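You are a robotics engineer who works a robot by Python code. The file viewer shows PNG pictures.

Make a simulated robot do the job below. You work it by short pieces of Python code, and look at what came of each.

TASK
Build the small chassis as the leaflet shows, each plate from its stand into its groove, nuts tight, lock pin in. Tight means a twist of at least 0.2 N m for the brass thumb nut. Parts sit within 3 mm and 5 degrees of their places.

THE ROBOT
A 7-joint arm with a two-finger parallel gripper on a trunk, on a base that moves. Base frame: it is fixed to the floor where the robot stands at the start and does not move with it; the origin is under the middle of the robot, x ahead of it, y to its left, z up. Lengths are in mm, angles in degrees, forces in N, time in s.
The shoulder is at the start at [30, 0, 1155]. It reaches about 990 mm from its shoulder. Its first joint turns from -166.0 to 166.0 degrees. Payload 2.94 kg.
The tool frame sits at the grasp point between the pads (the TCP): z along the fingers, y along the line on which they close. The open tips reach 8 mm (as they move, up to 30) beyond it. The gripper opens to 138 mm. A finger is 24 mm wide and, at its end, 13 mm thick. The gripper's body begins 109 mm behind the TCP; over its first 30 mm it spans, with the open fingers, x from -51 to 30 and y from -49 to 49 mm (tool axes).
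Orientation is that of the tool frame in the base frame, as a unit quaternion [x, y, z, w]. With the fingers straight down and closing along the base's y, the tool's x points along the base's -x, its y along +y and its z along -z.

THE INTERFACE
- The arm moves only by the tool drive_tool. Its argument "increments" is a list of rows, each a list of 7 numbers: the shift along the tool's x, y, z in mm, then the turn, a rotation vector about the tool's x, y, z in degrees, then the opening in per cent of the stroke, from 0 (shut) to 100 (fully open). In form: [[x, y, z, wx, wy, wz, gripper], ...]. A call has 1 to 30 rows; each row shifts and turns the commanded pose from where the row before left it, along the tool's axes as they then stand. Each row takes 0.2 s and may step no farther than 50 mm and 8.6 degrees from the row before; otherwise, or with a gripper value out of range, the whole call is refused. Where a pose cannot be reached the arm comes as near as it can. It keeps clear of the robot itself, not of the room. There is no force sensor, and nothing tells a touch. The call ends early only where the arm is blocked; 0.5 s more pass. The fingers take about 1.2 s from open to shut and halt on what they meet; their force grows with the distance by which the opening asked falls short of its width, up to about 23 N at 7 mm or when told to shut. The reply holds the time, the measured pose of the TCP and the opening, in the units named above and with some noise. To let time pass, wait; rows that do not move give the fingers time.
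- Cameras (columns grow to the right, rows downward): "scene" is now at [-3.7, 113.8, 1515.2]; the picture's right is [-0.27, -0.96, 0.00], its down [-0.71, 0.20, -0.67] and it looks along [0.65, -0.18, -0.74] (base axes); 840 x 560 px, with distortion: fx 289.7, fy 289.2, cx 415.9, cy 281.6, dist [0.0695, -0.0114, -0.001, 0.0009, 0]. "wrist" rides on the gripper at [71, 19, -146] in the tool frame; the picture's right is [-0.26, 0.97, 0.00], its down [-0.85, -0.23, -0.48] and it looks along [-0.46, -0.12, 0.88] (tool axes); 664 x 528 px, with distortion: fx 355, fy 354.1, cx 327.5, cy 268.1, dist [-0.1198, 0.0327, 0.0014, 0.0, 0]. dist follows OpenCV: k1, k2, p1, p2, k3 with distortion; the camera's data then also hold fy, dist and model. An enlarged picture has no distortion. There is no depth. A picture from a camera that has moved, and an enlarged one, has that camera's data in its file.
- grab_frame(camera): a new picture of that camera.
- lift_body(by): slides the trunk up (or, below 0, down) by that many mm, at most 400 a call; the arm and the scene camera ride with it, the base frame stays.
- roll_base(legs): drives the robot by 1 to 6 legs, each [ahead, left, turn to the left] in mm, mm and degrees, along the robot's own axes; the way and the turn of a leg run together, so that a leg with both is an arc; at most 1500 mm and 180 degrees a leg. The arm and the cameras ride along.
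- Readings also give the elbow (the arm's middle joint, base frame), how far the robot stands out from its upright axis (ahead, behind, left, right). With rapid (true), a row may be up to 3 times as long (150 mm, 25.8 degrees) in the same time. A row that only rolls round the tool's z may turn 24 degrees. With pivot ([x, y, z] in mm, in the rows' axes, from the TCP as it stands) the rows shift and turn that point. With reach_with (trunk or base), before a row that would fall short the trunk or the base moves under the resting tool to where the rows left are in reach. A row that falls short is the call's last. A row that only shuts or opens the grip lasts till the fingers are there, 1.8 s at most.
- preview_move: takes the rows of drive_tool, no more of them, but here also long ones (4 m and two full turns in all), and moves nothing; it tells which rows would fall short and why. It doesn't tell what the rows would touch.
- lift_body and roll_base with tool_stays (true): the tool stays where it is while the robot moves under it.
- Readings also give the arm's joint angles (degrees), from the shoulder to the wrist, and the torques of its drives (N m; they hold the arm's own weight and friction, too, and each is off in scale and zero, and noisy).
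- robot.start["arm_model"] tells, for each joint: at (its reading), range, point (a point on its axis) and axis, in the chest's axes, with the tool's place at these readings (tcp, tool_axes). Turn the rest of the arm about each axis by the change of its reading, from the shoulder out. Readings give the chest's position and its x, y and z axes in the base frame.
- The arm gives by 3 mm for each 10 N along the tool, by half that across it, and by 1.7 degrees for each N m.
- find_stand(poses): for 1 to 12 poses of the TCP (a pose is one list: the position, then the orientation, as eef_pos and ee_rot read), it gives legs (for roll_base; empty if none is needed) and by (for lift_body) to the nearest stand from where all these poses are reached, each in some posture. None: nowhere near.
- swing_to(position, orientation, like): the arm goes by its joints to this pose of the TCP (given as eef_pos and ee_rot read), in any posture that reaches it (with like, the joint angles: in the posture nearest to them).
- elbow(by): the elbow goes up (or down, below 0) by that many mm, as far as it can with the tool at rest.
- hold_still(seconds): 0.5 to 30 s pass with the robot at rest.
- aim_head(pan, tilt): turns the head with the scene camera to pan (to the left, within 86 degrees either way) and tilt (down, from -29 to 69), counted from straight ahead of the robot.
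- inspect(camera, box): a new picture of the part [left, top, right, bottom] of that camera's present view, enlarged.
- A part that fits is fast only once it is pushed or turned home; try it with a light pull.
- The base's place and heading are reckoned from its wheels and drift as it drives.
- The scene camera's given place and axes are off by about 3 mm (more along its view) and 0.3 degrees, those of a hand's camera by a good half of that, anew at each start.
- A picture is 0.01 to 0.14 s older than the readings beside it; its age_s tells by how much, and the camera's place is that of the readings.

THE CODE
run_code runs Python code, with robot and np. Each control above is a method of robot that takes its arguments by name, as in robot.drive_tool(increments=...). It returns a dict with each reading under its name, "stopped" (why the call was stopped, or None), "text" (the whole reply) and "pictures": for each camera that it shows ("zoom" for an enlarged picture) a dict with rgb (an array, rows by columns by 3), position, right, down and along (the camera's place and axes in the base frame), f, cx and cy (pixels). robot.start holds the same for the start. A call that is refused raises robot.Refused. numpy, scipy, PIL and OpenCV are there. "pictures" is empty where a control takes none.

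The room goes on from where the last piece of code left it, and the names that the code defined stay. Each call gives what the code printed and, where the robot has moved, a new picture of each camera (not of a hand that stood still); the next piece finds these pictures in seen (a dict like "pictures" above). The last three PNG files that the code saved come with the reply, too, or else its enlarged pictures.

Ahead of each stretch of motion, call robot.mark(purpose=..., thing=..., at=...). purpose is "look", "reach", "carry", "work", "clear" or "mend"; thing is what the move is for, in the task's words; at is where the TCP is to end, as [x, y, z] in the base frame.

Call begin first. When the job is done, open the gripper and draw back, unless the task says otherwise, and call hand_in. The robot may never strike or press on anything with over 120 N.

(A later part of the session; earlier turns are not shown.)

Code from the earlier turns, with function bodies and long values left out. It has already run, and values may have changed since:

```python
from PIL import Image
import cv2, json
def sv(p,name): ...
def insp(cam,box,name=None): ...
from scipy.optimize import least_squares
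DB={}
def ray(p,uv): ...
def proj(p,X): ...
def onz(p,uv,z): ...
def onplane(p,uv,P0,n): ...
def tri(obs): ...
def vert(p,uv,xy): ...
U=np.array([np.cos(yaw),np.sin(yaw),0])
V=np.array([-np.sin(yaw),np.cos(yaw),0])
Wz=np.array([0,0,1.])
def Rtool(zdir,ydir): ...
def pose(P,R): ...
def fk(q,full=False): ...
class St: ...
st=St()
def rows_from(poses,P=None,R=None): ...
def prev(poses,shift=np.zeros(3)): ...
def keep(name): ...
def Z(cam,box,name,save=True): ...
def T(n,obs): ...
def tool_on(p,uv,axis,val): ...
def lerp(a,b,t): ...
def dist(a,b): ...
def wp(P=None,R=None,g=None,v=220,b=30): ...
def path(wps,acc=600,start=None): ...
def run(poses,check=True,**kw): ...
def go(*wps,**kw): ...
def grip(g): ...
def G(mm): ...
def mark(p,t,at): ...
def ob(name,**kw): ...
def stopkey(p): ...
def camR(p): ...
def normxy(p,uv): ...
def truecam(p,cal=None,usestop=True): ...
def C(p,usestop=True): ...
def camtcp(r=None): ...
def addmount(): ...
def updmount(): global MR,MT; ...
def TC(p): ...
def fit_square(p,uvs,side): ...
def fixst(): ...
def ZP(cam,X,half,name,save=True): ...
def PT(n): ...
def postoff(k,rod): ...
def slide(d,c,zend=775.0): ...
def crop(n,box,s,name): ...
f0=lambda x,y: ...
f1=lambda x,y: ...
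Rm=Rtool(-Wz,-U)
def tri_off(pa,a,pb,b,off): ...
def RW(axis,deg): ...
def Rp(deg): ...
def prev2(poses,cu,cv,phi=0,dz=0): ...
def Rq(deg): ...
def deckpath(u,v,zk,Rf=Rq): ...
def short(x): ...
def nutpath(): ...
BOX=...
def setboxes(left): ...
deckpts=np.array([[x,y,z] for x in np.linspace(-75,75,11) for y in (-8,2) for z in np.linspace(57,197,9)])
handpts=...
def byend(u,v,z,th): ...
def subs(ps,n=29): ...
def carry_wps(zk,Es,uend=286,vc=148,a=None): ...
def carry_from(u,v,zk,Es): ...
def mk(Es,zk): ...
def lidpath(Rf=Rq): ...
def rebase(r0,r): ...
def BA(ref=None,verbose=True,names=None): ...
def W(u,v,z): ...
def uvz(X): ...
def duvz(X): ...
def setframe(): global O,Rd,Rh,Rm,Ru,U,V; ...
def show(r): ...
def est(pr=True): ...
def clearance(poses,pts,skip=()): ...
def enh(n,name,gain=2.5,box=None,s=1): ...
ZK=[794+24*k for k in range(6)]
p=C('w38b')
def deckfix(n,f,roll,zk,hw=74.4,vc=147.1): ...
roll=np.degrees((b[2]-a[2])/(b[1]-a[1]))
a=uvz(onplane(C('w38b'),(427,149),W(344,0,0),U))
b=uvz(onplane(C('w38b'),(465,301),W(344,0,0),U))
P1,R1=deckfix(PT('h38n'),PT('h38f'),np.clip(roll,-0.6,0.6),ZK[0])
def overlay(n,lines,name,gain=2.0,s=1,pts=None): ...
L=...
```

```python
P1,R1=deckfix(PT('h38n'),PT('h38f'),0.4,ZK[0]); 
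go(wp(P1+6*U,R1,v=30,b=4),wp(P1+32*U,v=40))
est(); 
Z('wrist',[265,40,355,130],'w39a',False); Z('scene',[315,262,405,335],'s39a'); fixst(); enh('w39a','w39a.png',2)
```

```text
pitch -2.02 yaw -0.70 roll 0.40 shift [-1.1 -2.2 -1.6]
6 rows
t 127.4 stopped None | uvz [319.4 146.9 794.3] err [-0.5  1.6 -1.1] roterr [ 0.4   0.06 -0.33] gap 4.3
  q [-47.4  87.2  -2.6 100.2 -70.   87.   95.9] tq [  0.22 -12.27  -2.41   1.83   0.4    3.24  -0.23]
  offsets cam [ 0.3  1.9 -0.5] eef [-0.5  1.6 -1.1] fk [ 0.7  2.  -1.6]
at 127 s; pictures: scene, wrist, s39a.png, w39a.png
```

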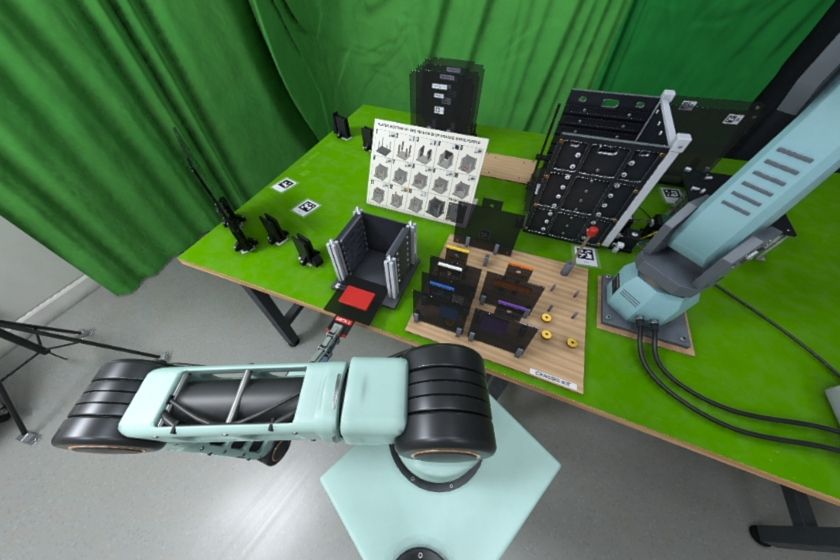

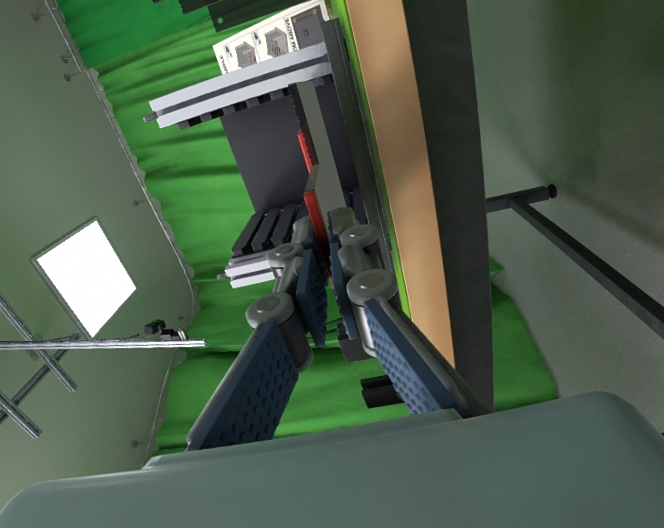

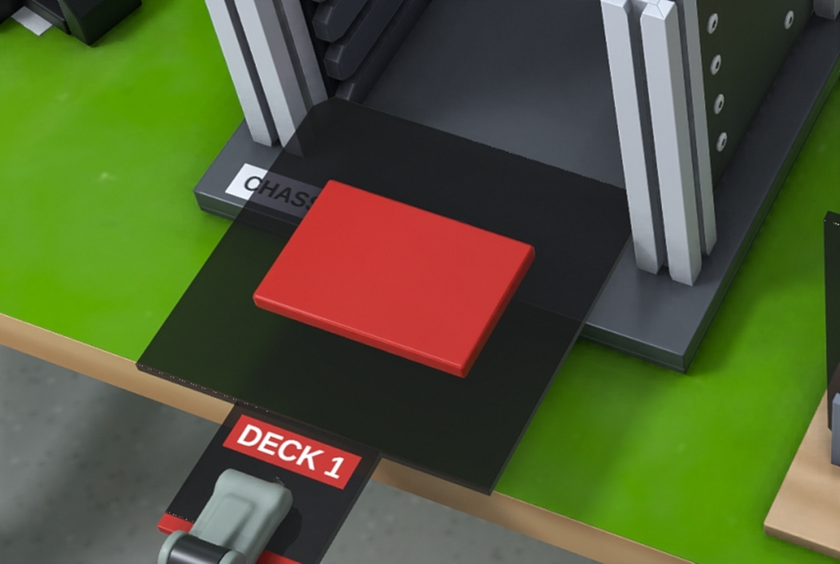

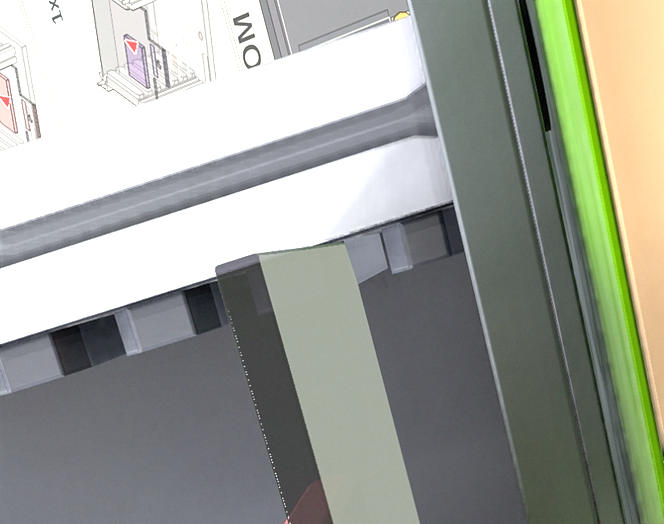

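```python
keep('v39'); fixst()
ob('fFRa',w39a=(455,203),s39a=(638,270)); ob('fFRb',w39a=(411,16),s39a=(695,285)); ob('cFR',s39a=(685,359)); ob('cFL',s39a=(194,191))
ob('h39n',w39a=(259,254),s39a=(490,494)); ob('tFR',v39_w=(145,119.5))
ob('lip1',w39a=(412,267),w38a=(363.3,282.3))
BA(verbose=['h39','lip'])
p=C('w39a'); n=PT('h39n')
print(uvz(onplane(p,(345,242),W(n[0]+132.7,0,0),U)))
for uv,u in [((412,267),523),((393,273),531),((127,354),531),((90,366),531),((135,352),523),((64,375),523),((222,326),531),((197,334),523)]: print(uvz(onplane(p,uv,W(u,0,0),U)).round(1))
```

```text
cost 145 wrist [-0.375  0.848 -0.507 -0.109 -0.12   0.071] big []
h39n [377.   72.  793.7]
lip1 [537.1  78.5 786.8]
[509.663  72.075 794.925]
[523.   78.4 786.1]
[531.   78.5 789.9]
[531.   78.3 838.1]
[531.   78.4 845. ]
[523.   78.3 835.2]
[523.   78.5 848.2]
[531.   78.5 820.7]
[523.   78.5 824. ]
at 127 s; pictures: none, as the robot has not moved
```

```python
ZK=[793.6+24*k for k in range(6)]
P1,R1=deckfix(n,np.array([509.7,72.1,794.9]),0.3,ZK[0])
go(wp(P1+5*U,R1,v=25,b=3),wp(P1+50*U,v=40))
est(); 
Z('wrist',[265,40,355,130],'w40a',False); Z('scene',[315,255,405,328],'s40a'); fixst(); enh('w40a','w40a.png',2)
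```

```text
pitch 0.50 yaw 0.03 roll 0.30 shift [ 0.   0.7 -2. ]
8 rows
t 129.4 stopped None | uvz [369.1 146.5 791.9] err [-0.8  0.5 -1.4] roterr [ 0.26 -0.06 -0.2 ] gap 4.3
  q [-44.1  87.7  -6.7 102.  -74.1  82.3  96.9] tq [  0.15 -11.64  -2.91   2.06   0.45   3.22  -0.25]
  offsets cam [-0.7  1.5 -1. ] eef [-0.8  0.5 -1.4] fk [ 0.4  1.1 -2.3]
at 129 s; pictures: scene, wrist, s40a.png, w40a.png
```

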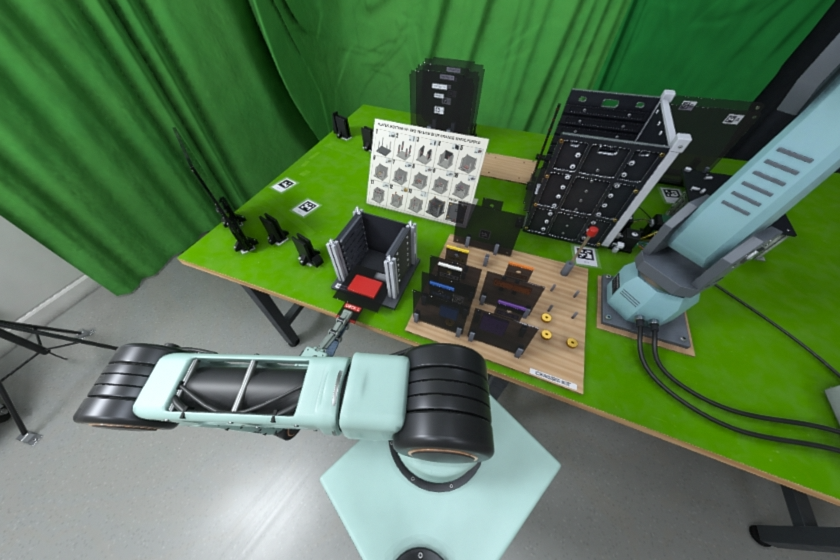

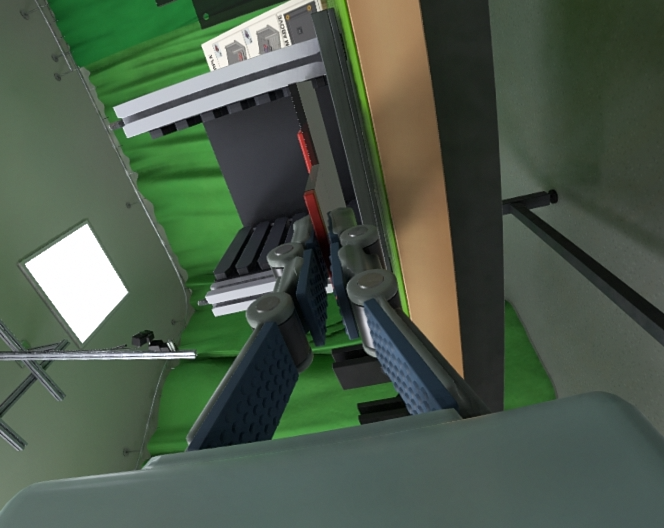

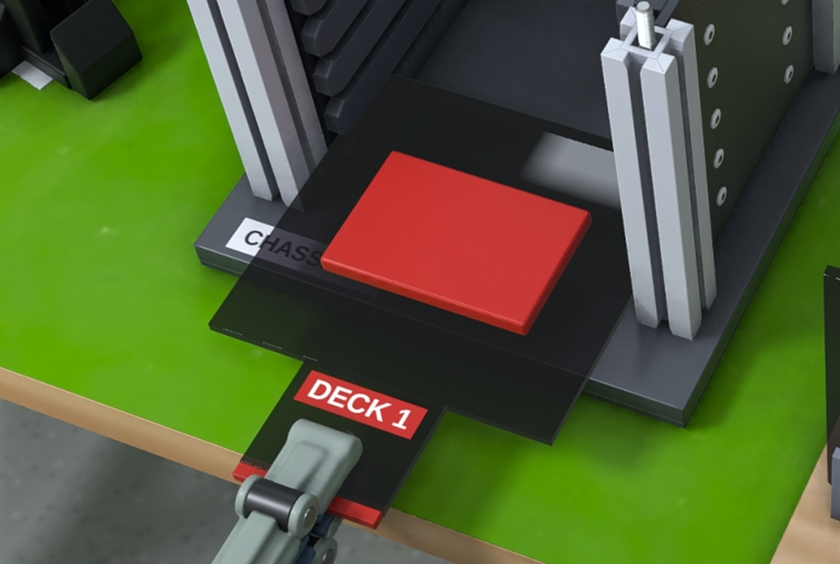

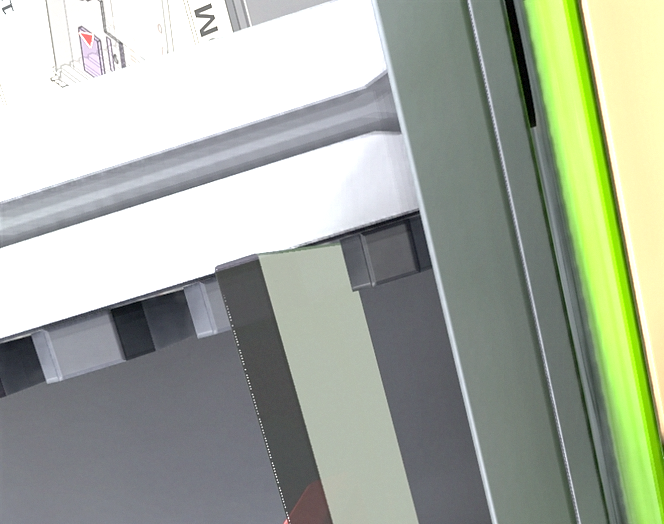

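```python
keep('v40'); fixst()
ob('h40n',w40a=(259,254),s40a=(552,444)); ob('cFR',s40a=(685,413),v40_w=(313.5,13)); ob('cFL',s40a=(194,245)); ob('fFRb',s40a=(695,339)); ob('tFR',s40a=(643,7)); ob('lip1',w40a=(374,286))
ob('qFRa',v40_w=(127.3,137.7),s40a=(602,53)); ob('qFRb',v40_w=(113.3,107.3),s40a=(667,72))
BA(verbose=['h40','lip','hole','cF'])
for n,u0,pts in [('w19c',525.5,[(425,298),(366,170),(356,376),(500,175),(520,173),(543,173)]),('w25b',529.3,[(158,342),(162,208),(270,356),(12,303)]),('s0f',587,[(507,323),(400,431),(414,292)]),('s33c',586,[(336,87),(343,54)]),('w34c',525.3,[(345,202),(397,292)])]:
    print(n,[uvz(onplane(C(n),uv,W(u0,0,0),U)).round(1) for uv in pts])
```

```text
cost 157 wrist [-0.402  0.871 -0.611 -0.109 -0.113  0.065] big []
hole [486.2 147.2 777.5]
cFR [466.   36.9 775.3]
cFL [466.  256.7 777.1]
lip1 [523.8  78.6 786.7]
h40n [426.1  71.9 791.2]
w19c [array([ 525.5, -100.6,  936.3]), array([ 525.5, -131. ,  907.3]), array([525.5, -70.6, 907.1]), array([ 525.5, -131.1,  956.9]), array([ 525.5, -131.6,  962.4]), array([ 525.5, -131.8,  968.4])]
w25b [array([ 529.3, -264.1,  938.6]), array([ 529.3, -234.4,  910.8]), array([ 529.3, -294.2,  911.1]), array([ 529.3, -234.4,  959.2])]
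s0f [array([ 587. , -262.2,  941.2]), array([ 587. , -232.9,  911.8]), array([ 587. , -231.9,  961.3])]
s33c [array([ 586. , -100.6,  942.6]), array([ 586. , -100.5,  967.7])]
w34c [array([ 525.3, -272.2,  962.2]), array([ 525.3, -240.6,  926.6])]
at 129 s; pictures: none, as the robot has not moved
```

```python
P=st.P+0.7*Wz+0.5*V
go(wp(P+58*U,v=70,b=5),wp(P+89.6*U,v=30))
est(); 
Z('wrist',[265,40,385,260],'w41a',False); Z('scene',[325,245,405,318],'s41a'); fixst(); enh('w41a','w41a.png',1.8)
```

```text
10 rows
t 131.8 stopped None | uvz [455.3 146.6 794.4] err [-4.2  0.1  0.4] roterr [ 0.58  0.43 -0.49] gap 4.3
  q [-37.4  89.3 -13.7 102.4 -82.1  75.7  99.2] tq [ 3.05 -9.59 -4.84  1.7   0.17  1.49 -0.36]
  offsets cam [-3.2  0.1  1.1] eef [-4.2  0.1  0.4] fk [-3.6 -1.2  0.2]
at 132 s; pictures: scene, wrist, s41a.png, w41a.png
```

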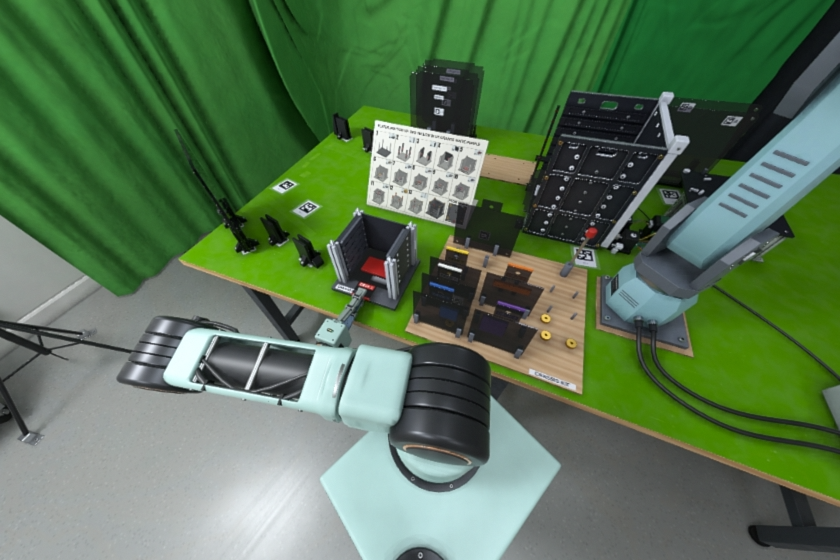

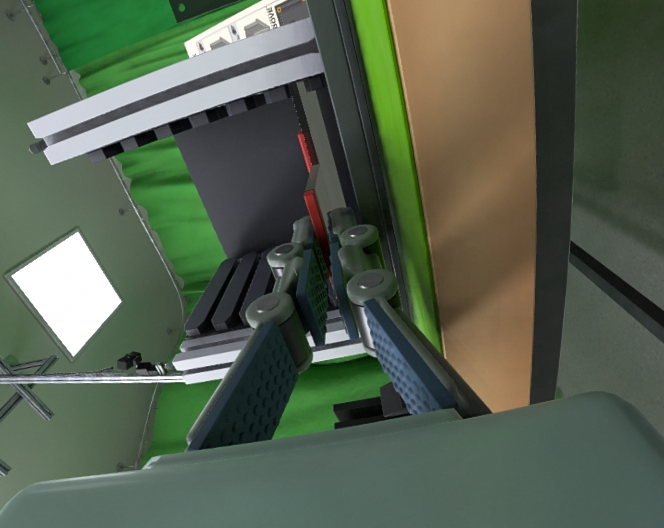

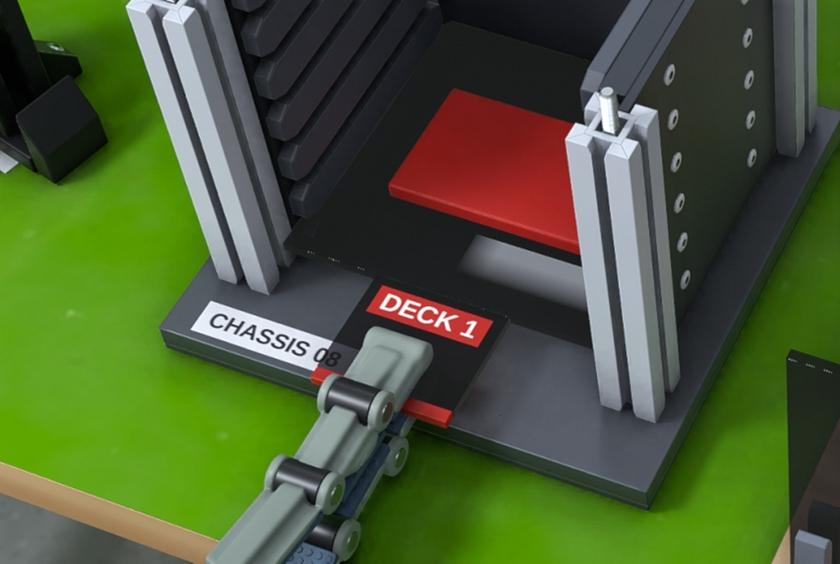

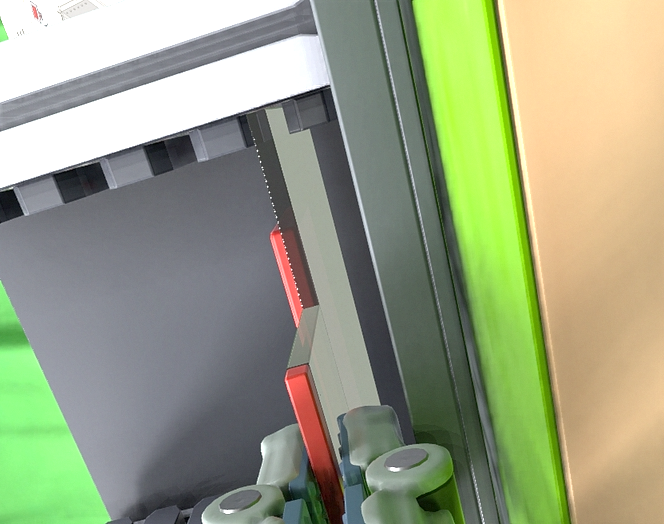

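```python
keep('v41'); Z('scene',[340,272,390,312],'s41b',False); Z('wrist',[285,140,385,220],'w41b',False); Z('scene',[350,240,400,280],'s41c',False); fixst(); enh('s41b','s41b.png',2); enh('w41b','w41b.png',2); enh('s41c','s41c.png',3)
```

```text
at 132 s; pictures: s41b.png, w41b.png, s41c.png
```

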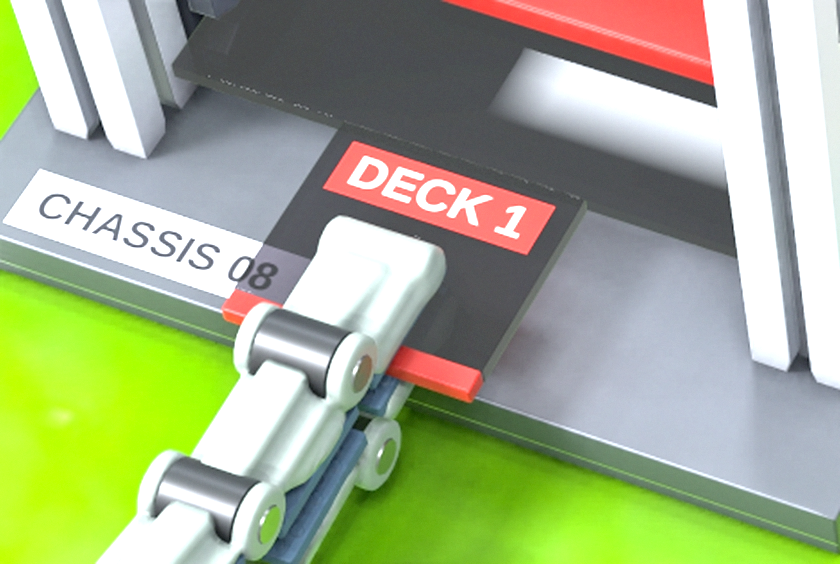

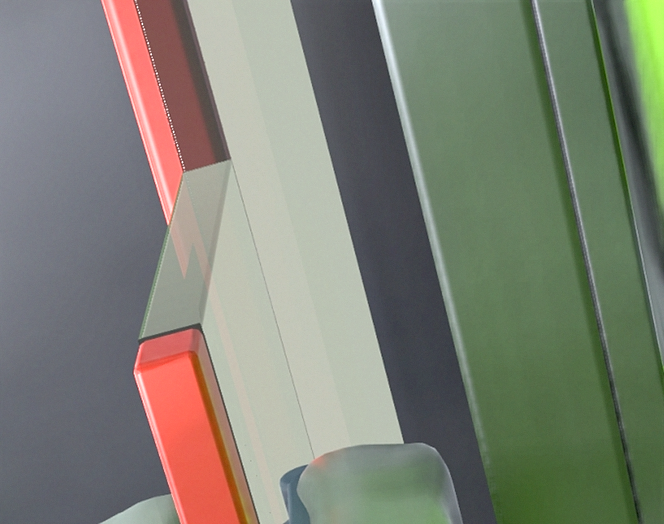

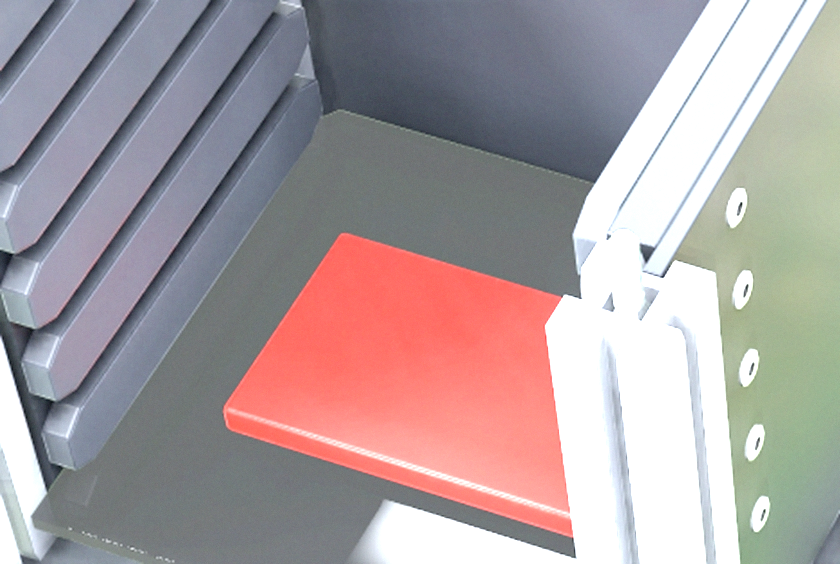

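```python
ob('h41t',w41b=(183,173),s41b=(586,200)); ob('h41s',w41b=(135,373),s41b=(472,393)); ob('cFR',s41a=(649,497)); ob('cFL',s41a=(159,329)); ob('fFRb',s41a=(656,422)); ob('tFR',s41a=(606,92),v41_w=(31,149.5)); ob('lip1',w41a=(304,130)); ob('qFRa',v41_w=(51.5,165),s41a=(566,138)); ob('qFRb',v41_w=(27,123),s41a=(633,160))
BA(verbose=['h41','lip','hole'])
z=PT('h41t')[2]
print('nL',uvz(onz(C('s41b'),(172,67),z)),'far',uvz(onz(C('s41c'),(341,110),z)),uvz(onz(C('s41c'),(590,181),z)), 'tabL',uvz(onz(C('s41b'),(340,121),z)))
print('back panel', [uvz(onz(C('w32a'),uv,935.5)) for uv in [(240,160),(267,153)]],[uvz(onz(C('w33b'),uv,935.5)) for uv in [(347,211),(372,224)]])
print('far edge by wrist',uvz(onplane(C('w41b'),(340,190),W(PT('h41t')[0]+140.4,0,0),U)))
```

```text
cost 171 wrist [-0.349  0.704 -0.439 -0.112 -0.114  0.069] big [('qFRb', 's41a', 3.5)]
hole [486.1 147.3 777.3]
lip1 [527.3  78.5 786.7]
h41t [510.7 116.  797.2]
h41s [455.3 116.4 797.4]
nL [510.372 219.938 797.232] far [651.076 213.888 797.232] [651.608 146.814 797.232] tabL [510.482 177.128 797.232]
back panel [array([658.458, 228.018, 935.5  ]), array([662.225, 227.816, 935.5  ])] [array([658.037,  67.199, 935.5  ]), array([661.82 ,  67.253, 935.5  ])]
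far edge by wrist [651.059 153.351 792.005]
at 132 s; pictures: none, as the robot has not moved
```

```python
def about(pivot_tool,dR,P=None,R=None):
    P=st.P if P is None else P; R=st.R if R is None else R
    c=P+R@np.array(pivot_tool,float); return c+dR@(P-c),dR@R
P1,R1=about([0,0,16],RW(V,2.8))
mark('work','red plate',P1+1.5*U)
go(wp(P1+1.5*U+0.5*V,R1,v=25))
est(); keep_=1
Z('scene',[340,272,390,312],'s42b',False); Z('wrist',[285,140,385,220],'w42b',False); Z('scene',[325,245,405,318],'s42a',False); fixst(); enh('s42b','s42b.png',2); enh('w42b','w42b.png',2)
```

```text
4 rows
t 132.9 stopped None | uvz [458.4 147.1 794.7] err [-2.6  0.1 -0.1] roterr [ 0.41 -0.35 -0.22] gap 4.3
  q [-37.   87.7 -13.9 104.  -83.5  73.7  99.2] tq [  2.34 -10.21  -3.72   1.86   0.18   0.95  -0.3 ]
  offsets cam [-1.5  1.5  1.3] eef [-2.6  0.1 -0.1] fk [-1.8 -0.3  0.1]
at 133 s; pictures: scene, wrist, s42b.png, w42b.png
```

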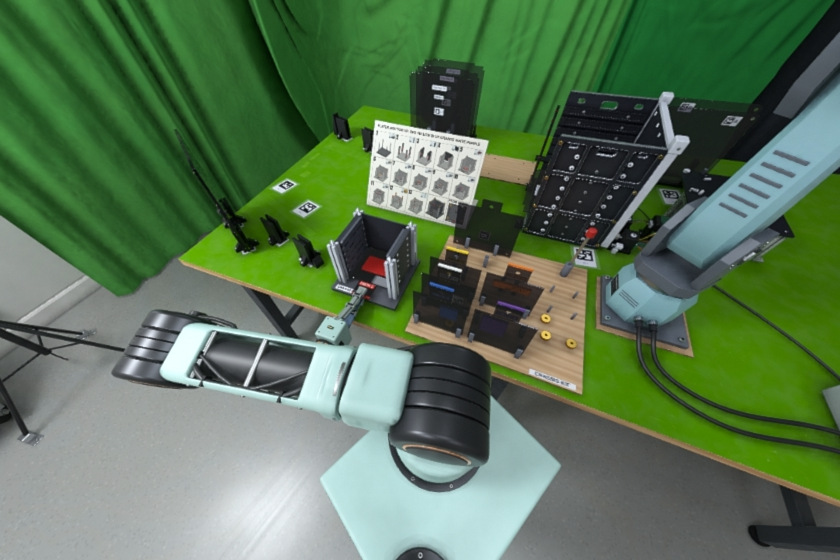

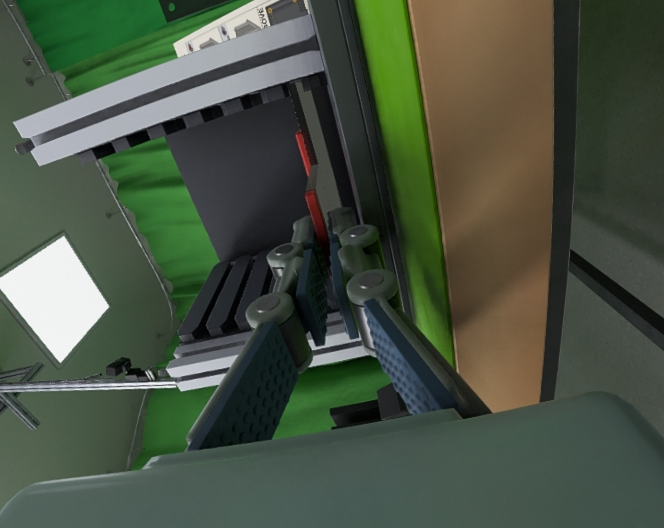

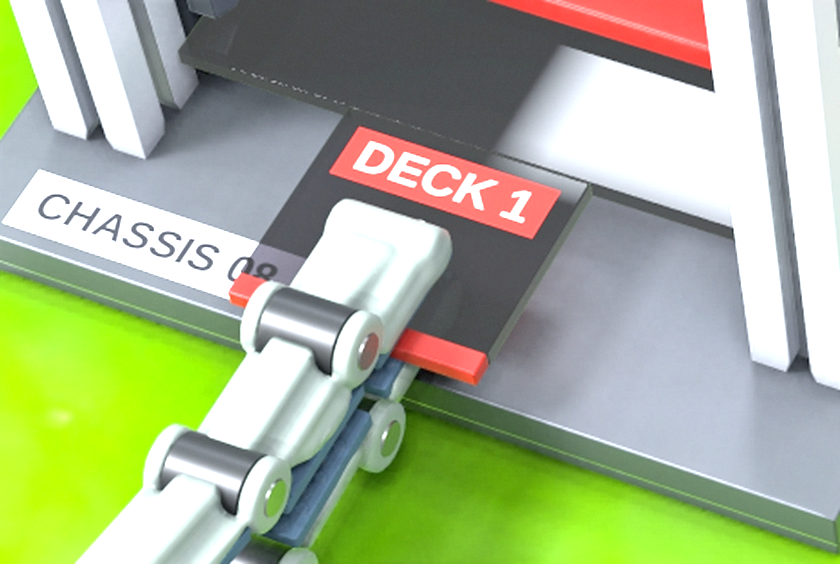

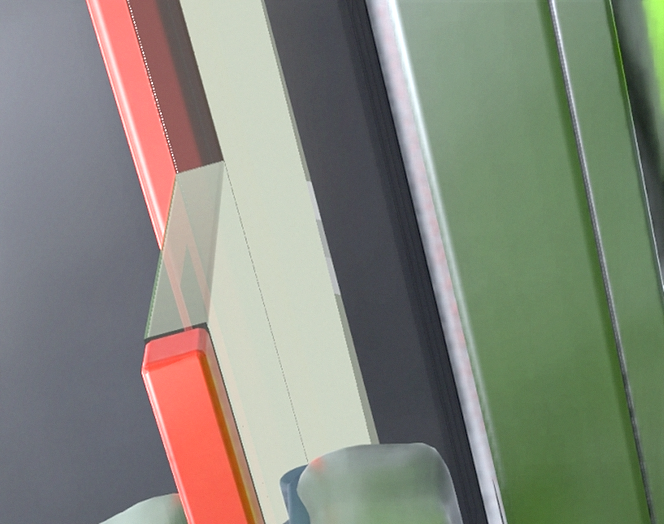

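```python
print(uvz(tri([(C('w42b',False),(176,174)),(C('s42b',False),(592,184))])[0]), uvz(tri([(C('w41b',False),(183,173)),(C('s41b',False),(586,200))])[0]))
mark('clear','red plate',W(418,147,795))
a=uvz(st.P)
Rl=RW(V,0.0)@Rq(90)
P1=W(a[0]-1.5,a[1],a[2]+1.0)
run([(P1,st.R,0.),(P1,st.R,G(9))],check=False)
go(wp(W(a[0]-14,a[1],794.2),v=60,b=5),wp(W(418,a[1],794.2),v=80))
est()
Z('scene',[340,272,390,312],'s43b',False); Z('wrist',[270,90,390,260],'w43b',False); fixst(); enh('s43b','s43b.png',2); enh('w43b','w43b.png',2)
```

```text
[515.238 117.2   797.04 ] [510.667 116.015 797.308]
t 133.5 stopped None | uvz [458.2 147.1 794.4] err [-1.3  0.1 -1.4] roterr [ 0.37 -0.06 -0.28] gap 7.3
  q [-36.9  87.4 -13.9 104.3 -83.6  73.4  99.2] tq [  1.33 -11.19  -3.39   1.7    0.15   1.39  -0.35]
4 rows
t 135.0 stopped None | uvz [416.8 147.5 791.6] err [-1.2  0.5 -2.6] roterr [ 0.05  0.19 -0.16] gap 8.1
  q [-40.1  87.  -10.4 104.  -79.6  76.3  98.1] tq [  0.42 -11.13  -3.21   1.6    0.4    2.43  -0.2 ]
  offsets cam [-0.2  1.5 -2.8] eef [-1.2  0.5 -2.6] fk [-0.  -0.2 -2.3]
at 135 s; pictures: scene, wrist, s43b.png, w43b.png
```

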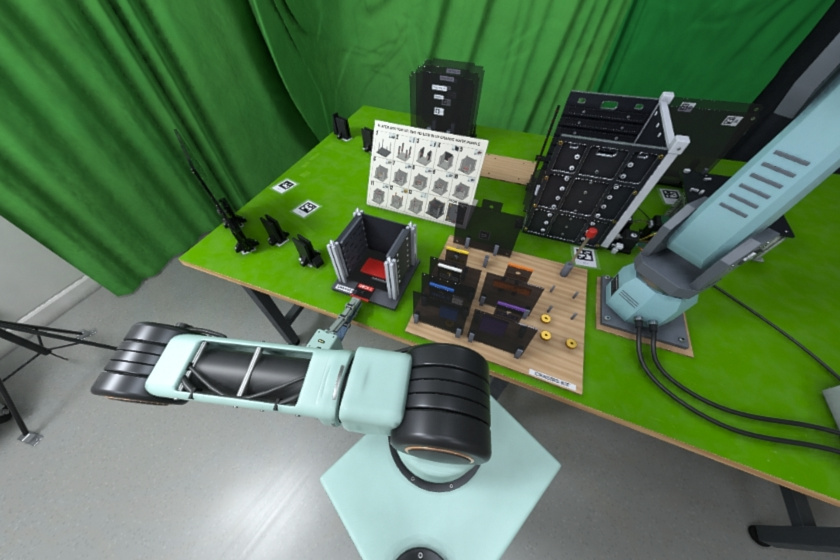

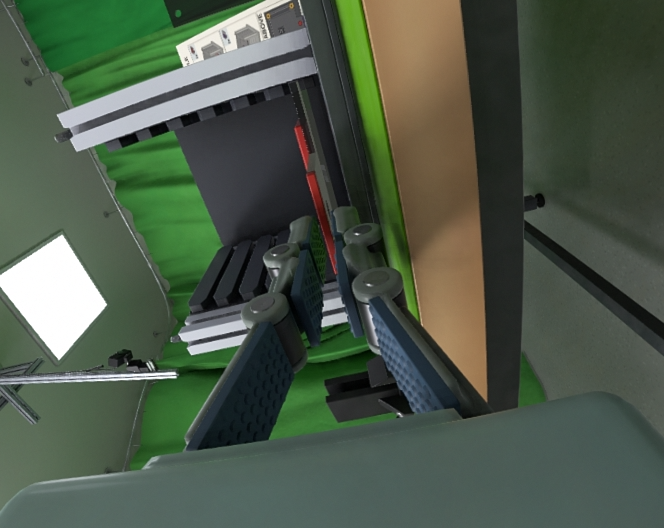

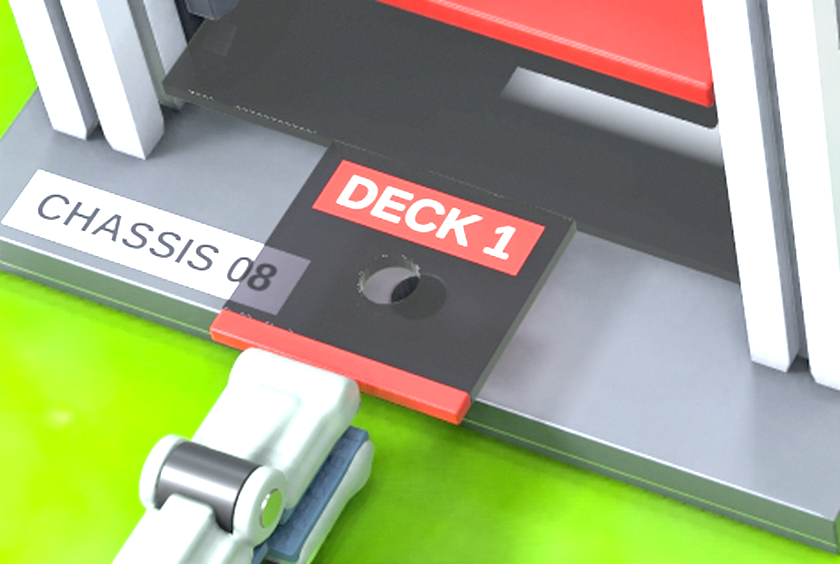

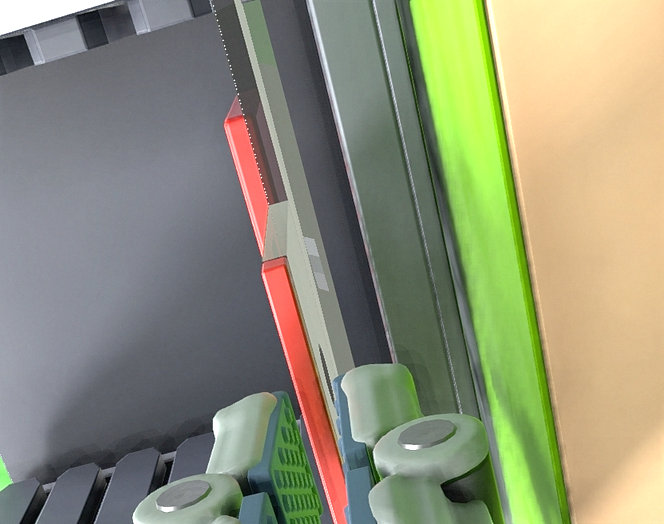

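```python
keep('v43'); fixst()
def tabpos(w,s,wt,s_t,ws,s_s):
    a=uvz(tri([(C(w,False),wt),(C(s,False),s_t)])[0]); b=uvz(tri([(C(w,False),ws),(C(s,False),s_s)])[0]); print('tab base',a.round(1),'tab end',b.round(1)); return a,b
a,b=tabpos('w43b','s43b',(269,206),(576,219),(262,267),(461,411))
print('hole',uvz(onz(C('s43b',False),(390,279),a[2])),'base hole',uvz(onz(C('s43b',False),(418,295),777)))
```

```text
tab base [507.4 117.1 793.8] tab end [452.6 117.  793.8]
hole [477.926 147.505 793.795] base hole [486.224 147.676 777.   ]
at 135 s; pictures: none, as the robot has not moved
```

```python
mark('work','red plate',W(431,147.3,799))
go(wp(W(418.5,147,801.3),g=0,v=30,b=2),wp(W(431.3,147,801.3),v=20))
est()
Z('scene',[340,272,390,312],'s44b',False); Z('wrist',[270,90,390,260],'w44b',False); fixst(); enh('s44b','s44b.png',2); enh('w44b','w44b.png',2)
```

```text
5 rows
t 136.4 stopped None | uvz [431.6 145.8 798.9] err [ 0.3 -1.2 -2.4] roterr [ 0.14 -0.16 -0.28] gap 0.0
  q [-39.3  86.2 -11.8 105.3 -80.9  75.   98.6] tq [  0.77 -11.17  -3.39   1.55   0.4    2.38  -0.28]
  offsets cam [ 0.2  1.2 -1. ] eef [ 0.3 -1.2 -2.4] fk [ 0.7 -1.6 -2.4]
at 136 s; pictures: scene, wrist, s44b.png, w44b.png
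```

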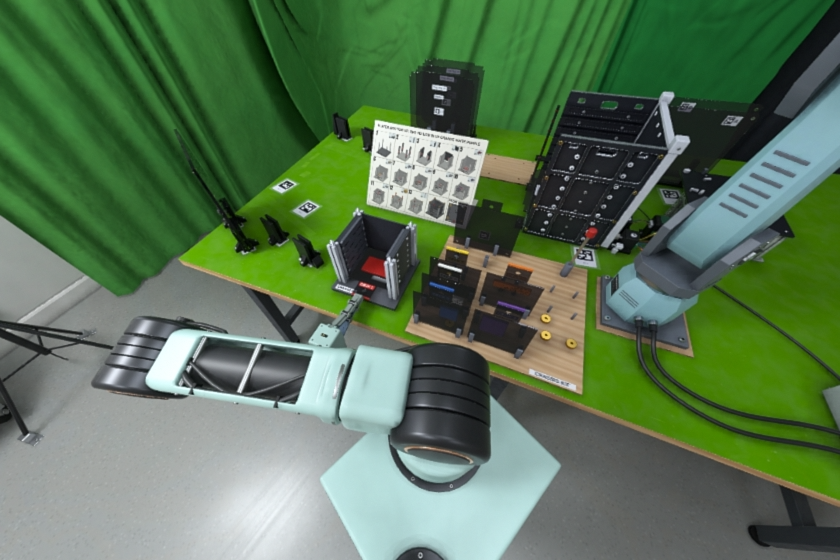

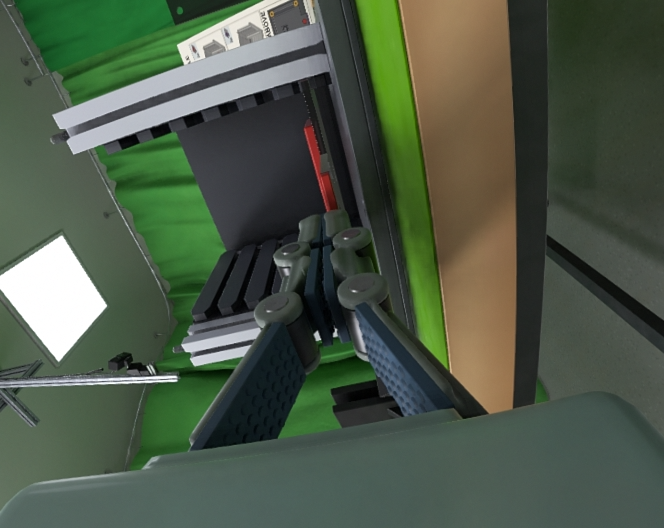

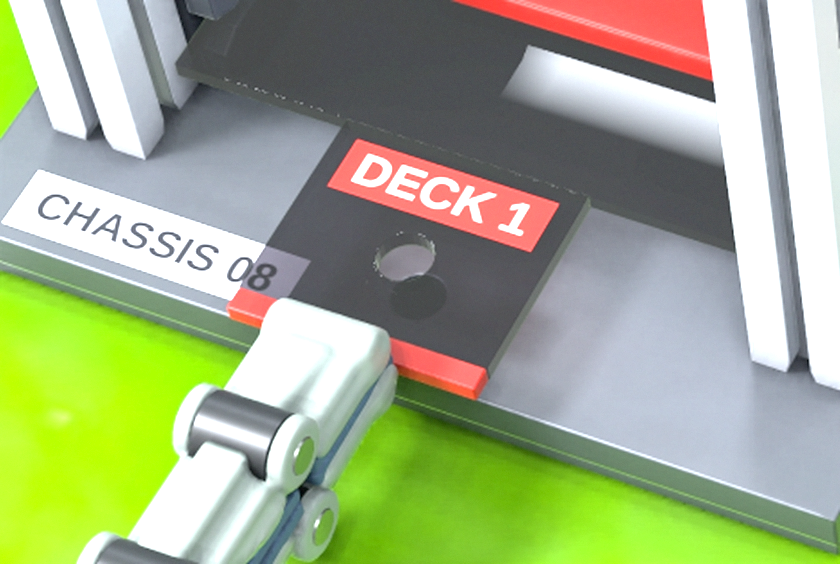

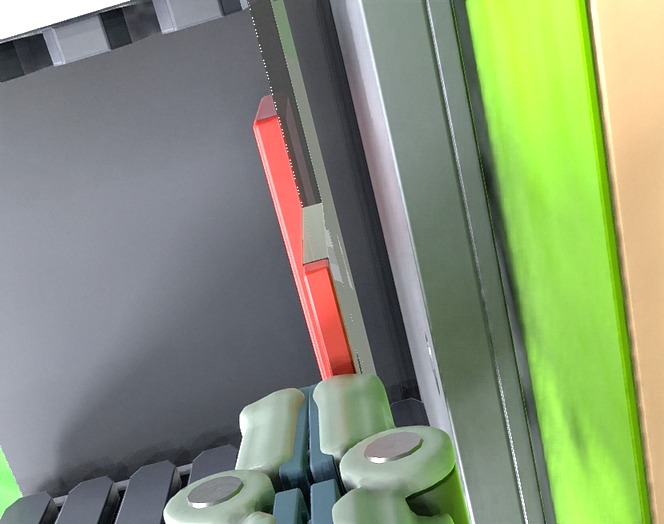

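```python
print('hole',uvz(onz(C('s44b',False),(404.5,254.5),793.8)),'base hole',uvz(onz(C('s44b',False),(418,295),777)), 'tab base',uvz(onz(C('s44b',False),(590,196),793.8)))
def back_wps(u,v,zk,zg=969.5):
    a=uvz(st.P)
    return [wp(W(395,a[1],a[2]+2),v=150,b=15),wp(W(365,150,max(930,zk+90)),Rq(62),G(24),b=60),wp(W(440,90,1040),Rq(25),b=60),wp(W(u,v,1040),Rm,b=35),wp(W(u,v,zg),v=110)]
setboxes(['yellow','blue','orange','white','purple']); BOX['tabs']=([460,116,780],[500,178,795])
ps=path(back_wps(589.5,-99.5,ZK[0])); print(len(ps),clearance(ps[2:-3],handpts)); print(prev(subs(ps,30)))
```

```text
hole [485.    147.686 793.8  ] base hole [486.254 147.692 777.   ] tab base [514.295 116.994 793.8  ]
19 {'yellowt': (32.6, 13)}
every row is in reach
at 136 s; pictures: scene, wrist
```

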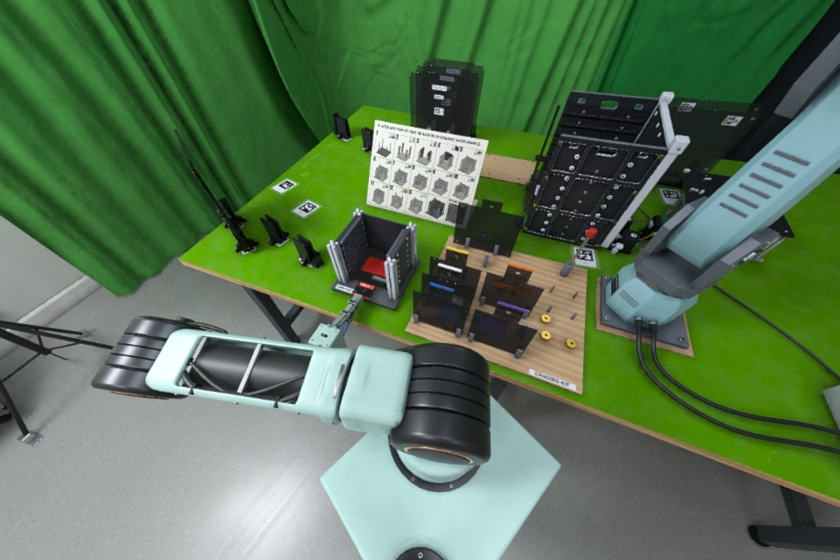

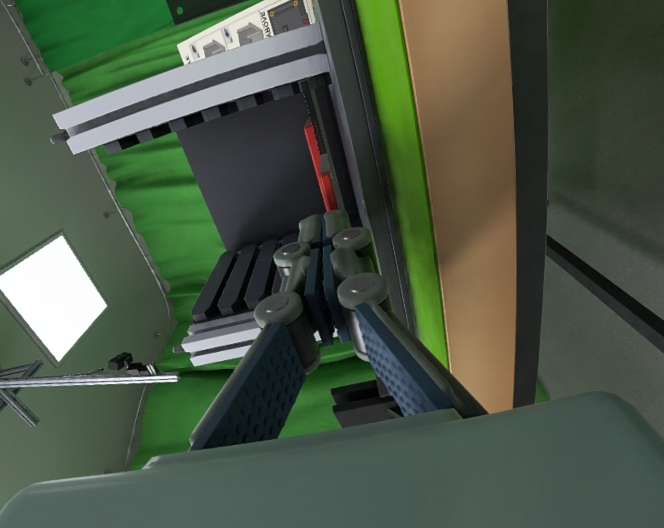

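```python
go(wp(st.P+1.7*U,v=10))
Z('scene',[340,272,390,312],'s45b',False); fixst(); enh('s45b','s45b.png',2)
mark('reach','yellow plate',W(589.5,-99.5,969.5))
go(*back_wps(589.5,-99.5,ZK[0]))
est(); addmount(); updmount()
Z('wrist',[280,185,380,320],'w46c'); fixst()
```

```text
2 rows
t 136.9 stopped None | uvz [433.5 147.4 799.6] err [ 0.5  0.4 -1.7] roterr [ 0.14 -0.16 -0.28] gap 0.0
  q [-39.3  86.2 -11.9 105.4 -81.1  74.9  98.7] tq [  0.57 -11.12  -3.48   2.05   0.33   2.33  -0.14]
19 rows
t 141.2 stopped None | uvz [ 588.7 -101.2  966.2] err [-0.8 -1.7 -3.3] roterr [ 0.25  0.06 -0.47] gap 23.5
  q [ 36.3  24.9 -19.  113.   11.9  43.8 -88.4] tq [ -0.34 -10.24  -1.44  -5.11   0.05   0.01  -0.13]
  offsets cam [-1.  -0.5 -1.5] eef [-0.8 -1.7 -3.3] fk [ 1.  -2.2 -2.1]
at 141 s; pictures: scene, wrist, s45b.png, w46c.png
```

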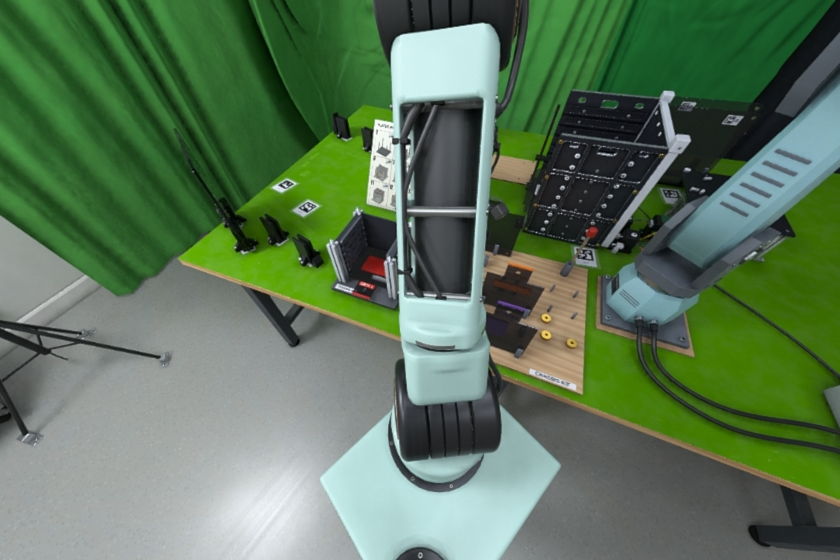

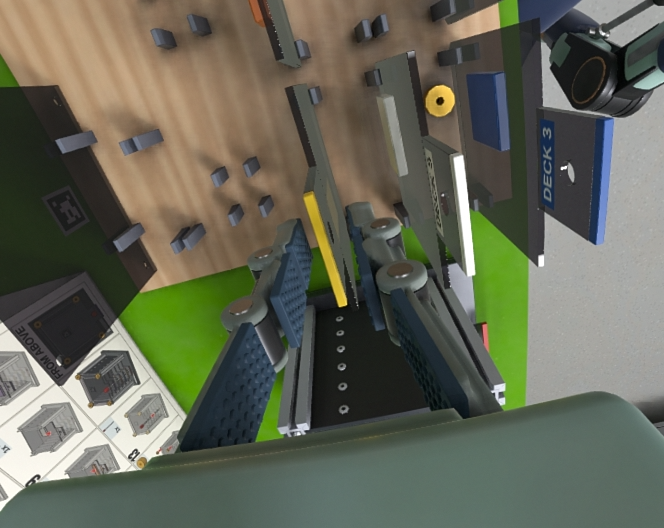

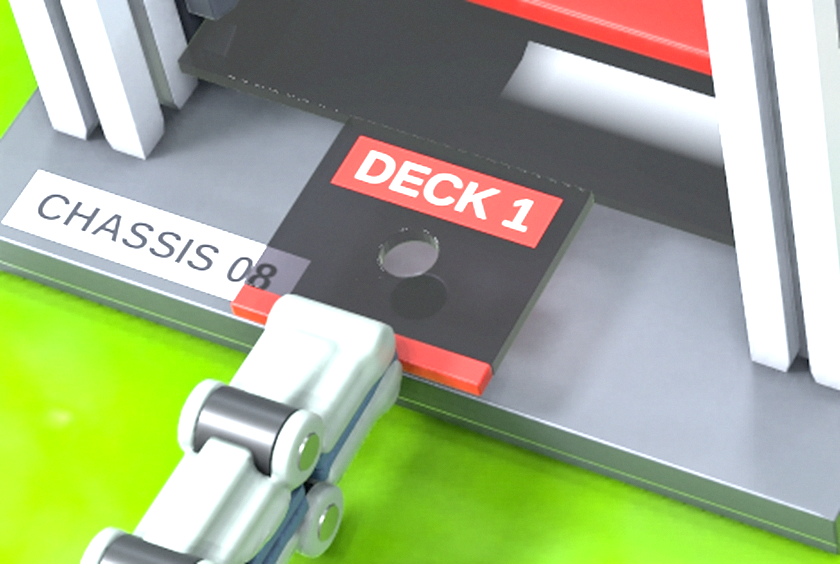

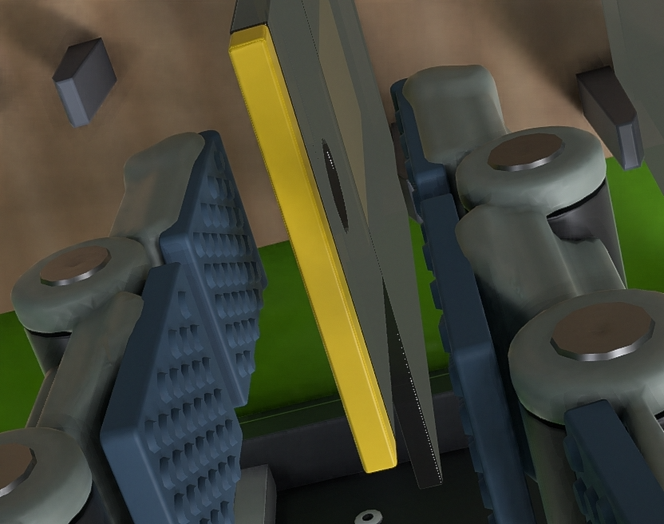

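```python
print('red hole',uvz(onz(C('s45b',False),(408,250.5),793.8)))
def strip(n,uvs,Lg=61.0):
    p=TC(n); f=lambda z:[np.linalg.norm((onz(p,uvs[0],z[0])+onz(p,uvs[1],z[0])-onz(p,uvs[2],z[0])-onz(p,uvs[3],z[0]))/2)-Lg]
    z=least_squares(f,[2.]).x[0]; c=np.array([onz(p,uv,z) for uv in uvs]); m=c.mean(0)
    d=(c[0]+c[1]-c[2]-c[3]); print('strip centre',m.round(2),'yaw',np.degrees(np.arctan2(d[1],d[0])).round(2)); return m
strip('w34c',[(235,69),(274,60),(371,493),(402,487)])
m=strip('w46c',[(229,48),(267,38),(366,474),(397,467)])
def cw(zk,a=None):
    a=uvz(st.P) if a is None else a
    Es=[(475,90,1003,25,50),(462,150,905 if zk<850 else 950,58,60),(476,147.5,zk+12,90,10)]
    P,R=about([0,0,15],RW(V,-1.7)@RW(Wz,0.6),W(293,146,zk+1.5),Rq(90))
    return [wp(W(a[0],a[1],1008),v=120,b=10),wp(W(a[0],a[1],1196),v=220,b=45)]+[wp(*byend(*E),b=b) for *E,b in Es]+[wp(P,R,v=80)]
setboxes(['blue','orange','white','purple'])
ps=path(cw(ZK[1])); print(len(ps),clearance(ps,deckpts+[0,0,3]),clearance(ps,handpts)); print(prev(subs(ps,29)+[(W(456,147,ZK[1]),Rq(90),0)]))
```

```text
red hole [486.217 147.467 793.8  ]
strip centre [-3.69 -1.03  2.88] yaw -0.15
strip centre [-1.56 -1.18  4.51] yaw -0.26
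23 {'chassis': (2.2, 22), 'tabs': (26.6, 22), 'table': (17.6, 0), 'orange': (14.5, 0), 'whitet': (30.2, 9)} {}
every row is in reach
at 141 s; pictures: scene, wrist
```

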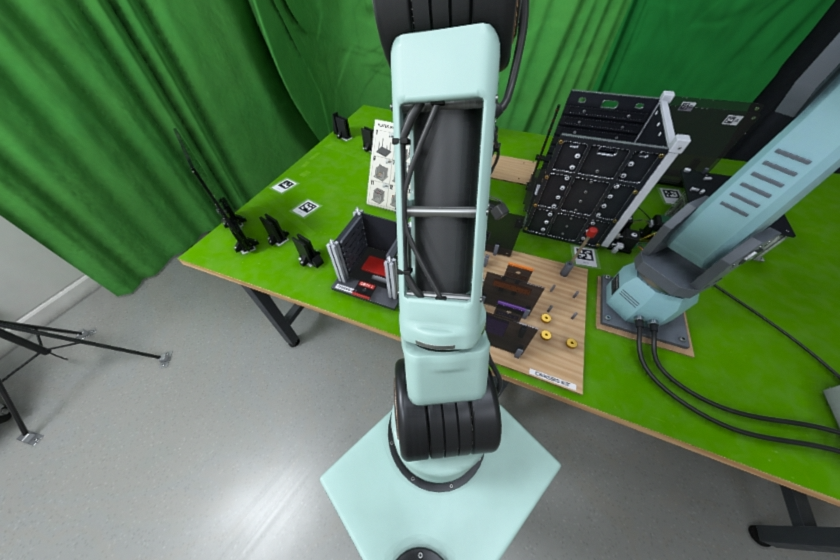

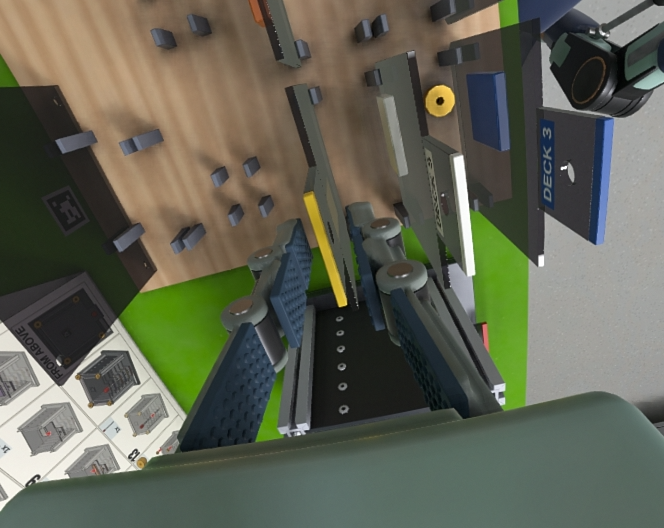

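```python
def cw(zk,a=None):
    a=uvz(st.P) if a is None else a
    Es=[(475,90,1003,25,50),(458,150,905 if zk<850 else 950,58,60),(472,147.5,zk+12,90,10)]
    P,R=about([0,0,15],RW(V,-1.9)@RW(Wz,0.6),W(288,145.7,zk+1.5),Rq(90))
    return [wp(W(a[0],a[1],1008),v=120,b=10),wp(W(a[0],a[1],1196),v=220,b=45)]+[wp(*byend(*E),b=b) for *E,b in Es]+[wp(P,R,v=80)]
def take(m,name,k):
    P=st.P+st.R@np.array([m[0]+0.3,m[1]+0.3,m[2]-5.8])
    run([(P,st.R,G(14)),(P,st.R,0.)],check=False)
    mark('carry',name+' plate',W(456,147,ZK[k]))
    ps=path(cw(ZK[k])); print(len(ps),clearance(ps,deckpts+[0,0,3],('table',)),clearance(ps,handpts))
    run(ps); est(); addmount(); updmount()
def look(tag,k):
    Z('wrist',[265,40,355,130],'w%sa'%tag,False); dz=ZK[k]-794
    p=robot.grab_frame(camera='scene')['pictures']['scene']; p['cam']='scene'; p['stand']=st.stand
    ZP('scene',W(uvz(st.P)[0]+130,147,ZK[k]),42,'s%sa'%tag,False); fixst(); enh('w%sa'%tag,'w%sa.png'%tag,2); enh('s%sa'%tag,'s%sa.png'%tag,1.5)
take(m,'yellow',1); look('47',1)
```

```text
t 141.8 stopped None | uvz [589.6 -98.7 966.8] err [-0.8 -0.4 -4. ] roterr [ 0.25  0.06 -0.47] gap 4.2
  q [ 36.2  25.1 -19.  112.7  11.9  44.  -88.2] tq [  0.5  -10.24  -1.24  -5.47   0.28   0.03  -0.25]
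23 {'chassis': (7.3, 22), 'tabs': (27.6, 22), 'orange': (15.8, 3), 'whitet': (30.6, 9)} {}
t 147.8 stopped None | uvz [286.1 146.  814.7] err [-1.9  0.5 -3.9] roterr [ 0.41  0.21 -0.17] gap 4.2
  q [-54.5  84.1  -4.9 101.6 -63.2  84.7  93.1] tq [ -0.25 -12.22  -2.9    1.75   0.34   3.28  -0.21]
  offsets cam [-0.8  2.2 -1.8] eef [-1.9  0.5 -3.9] fk [ 0.4  1.3 -4.1]
at 148 s; pictures: scene, wrist, w47a.png, s47a.png
```

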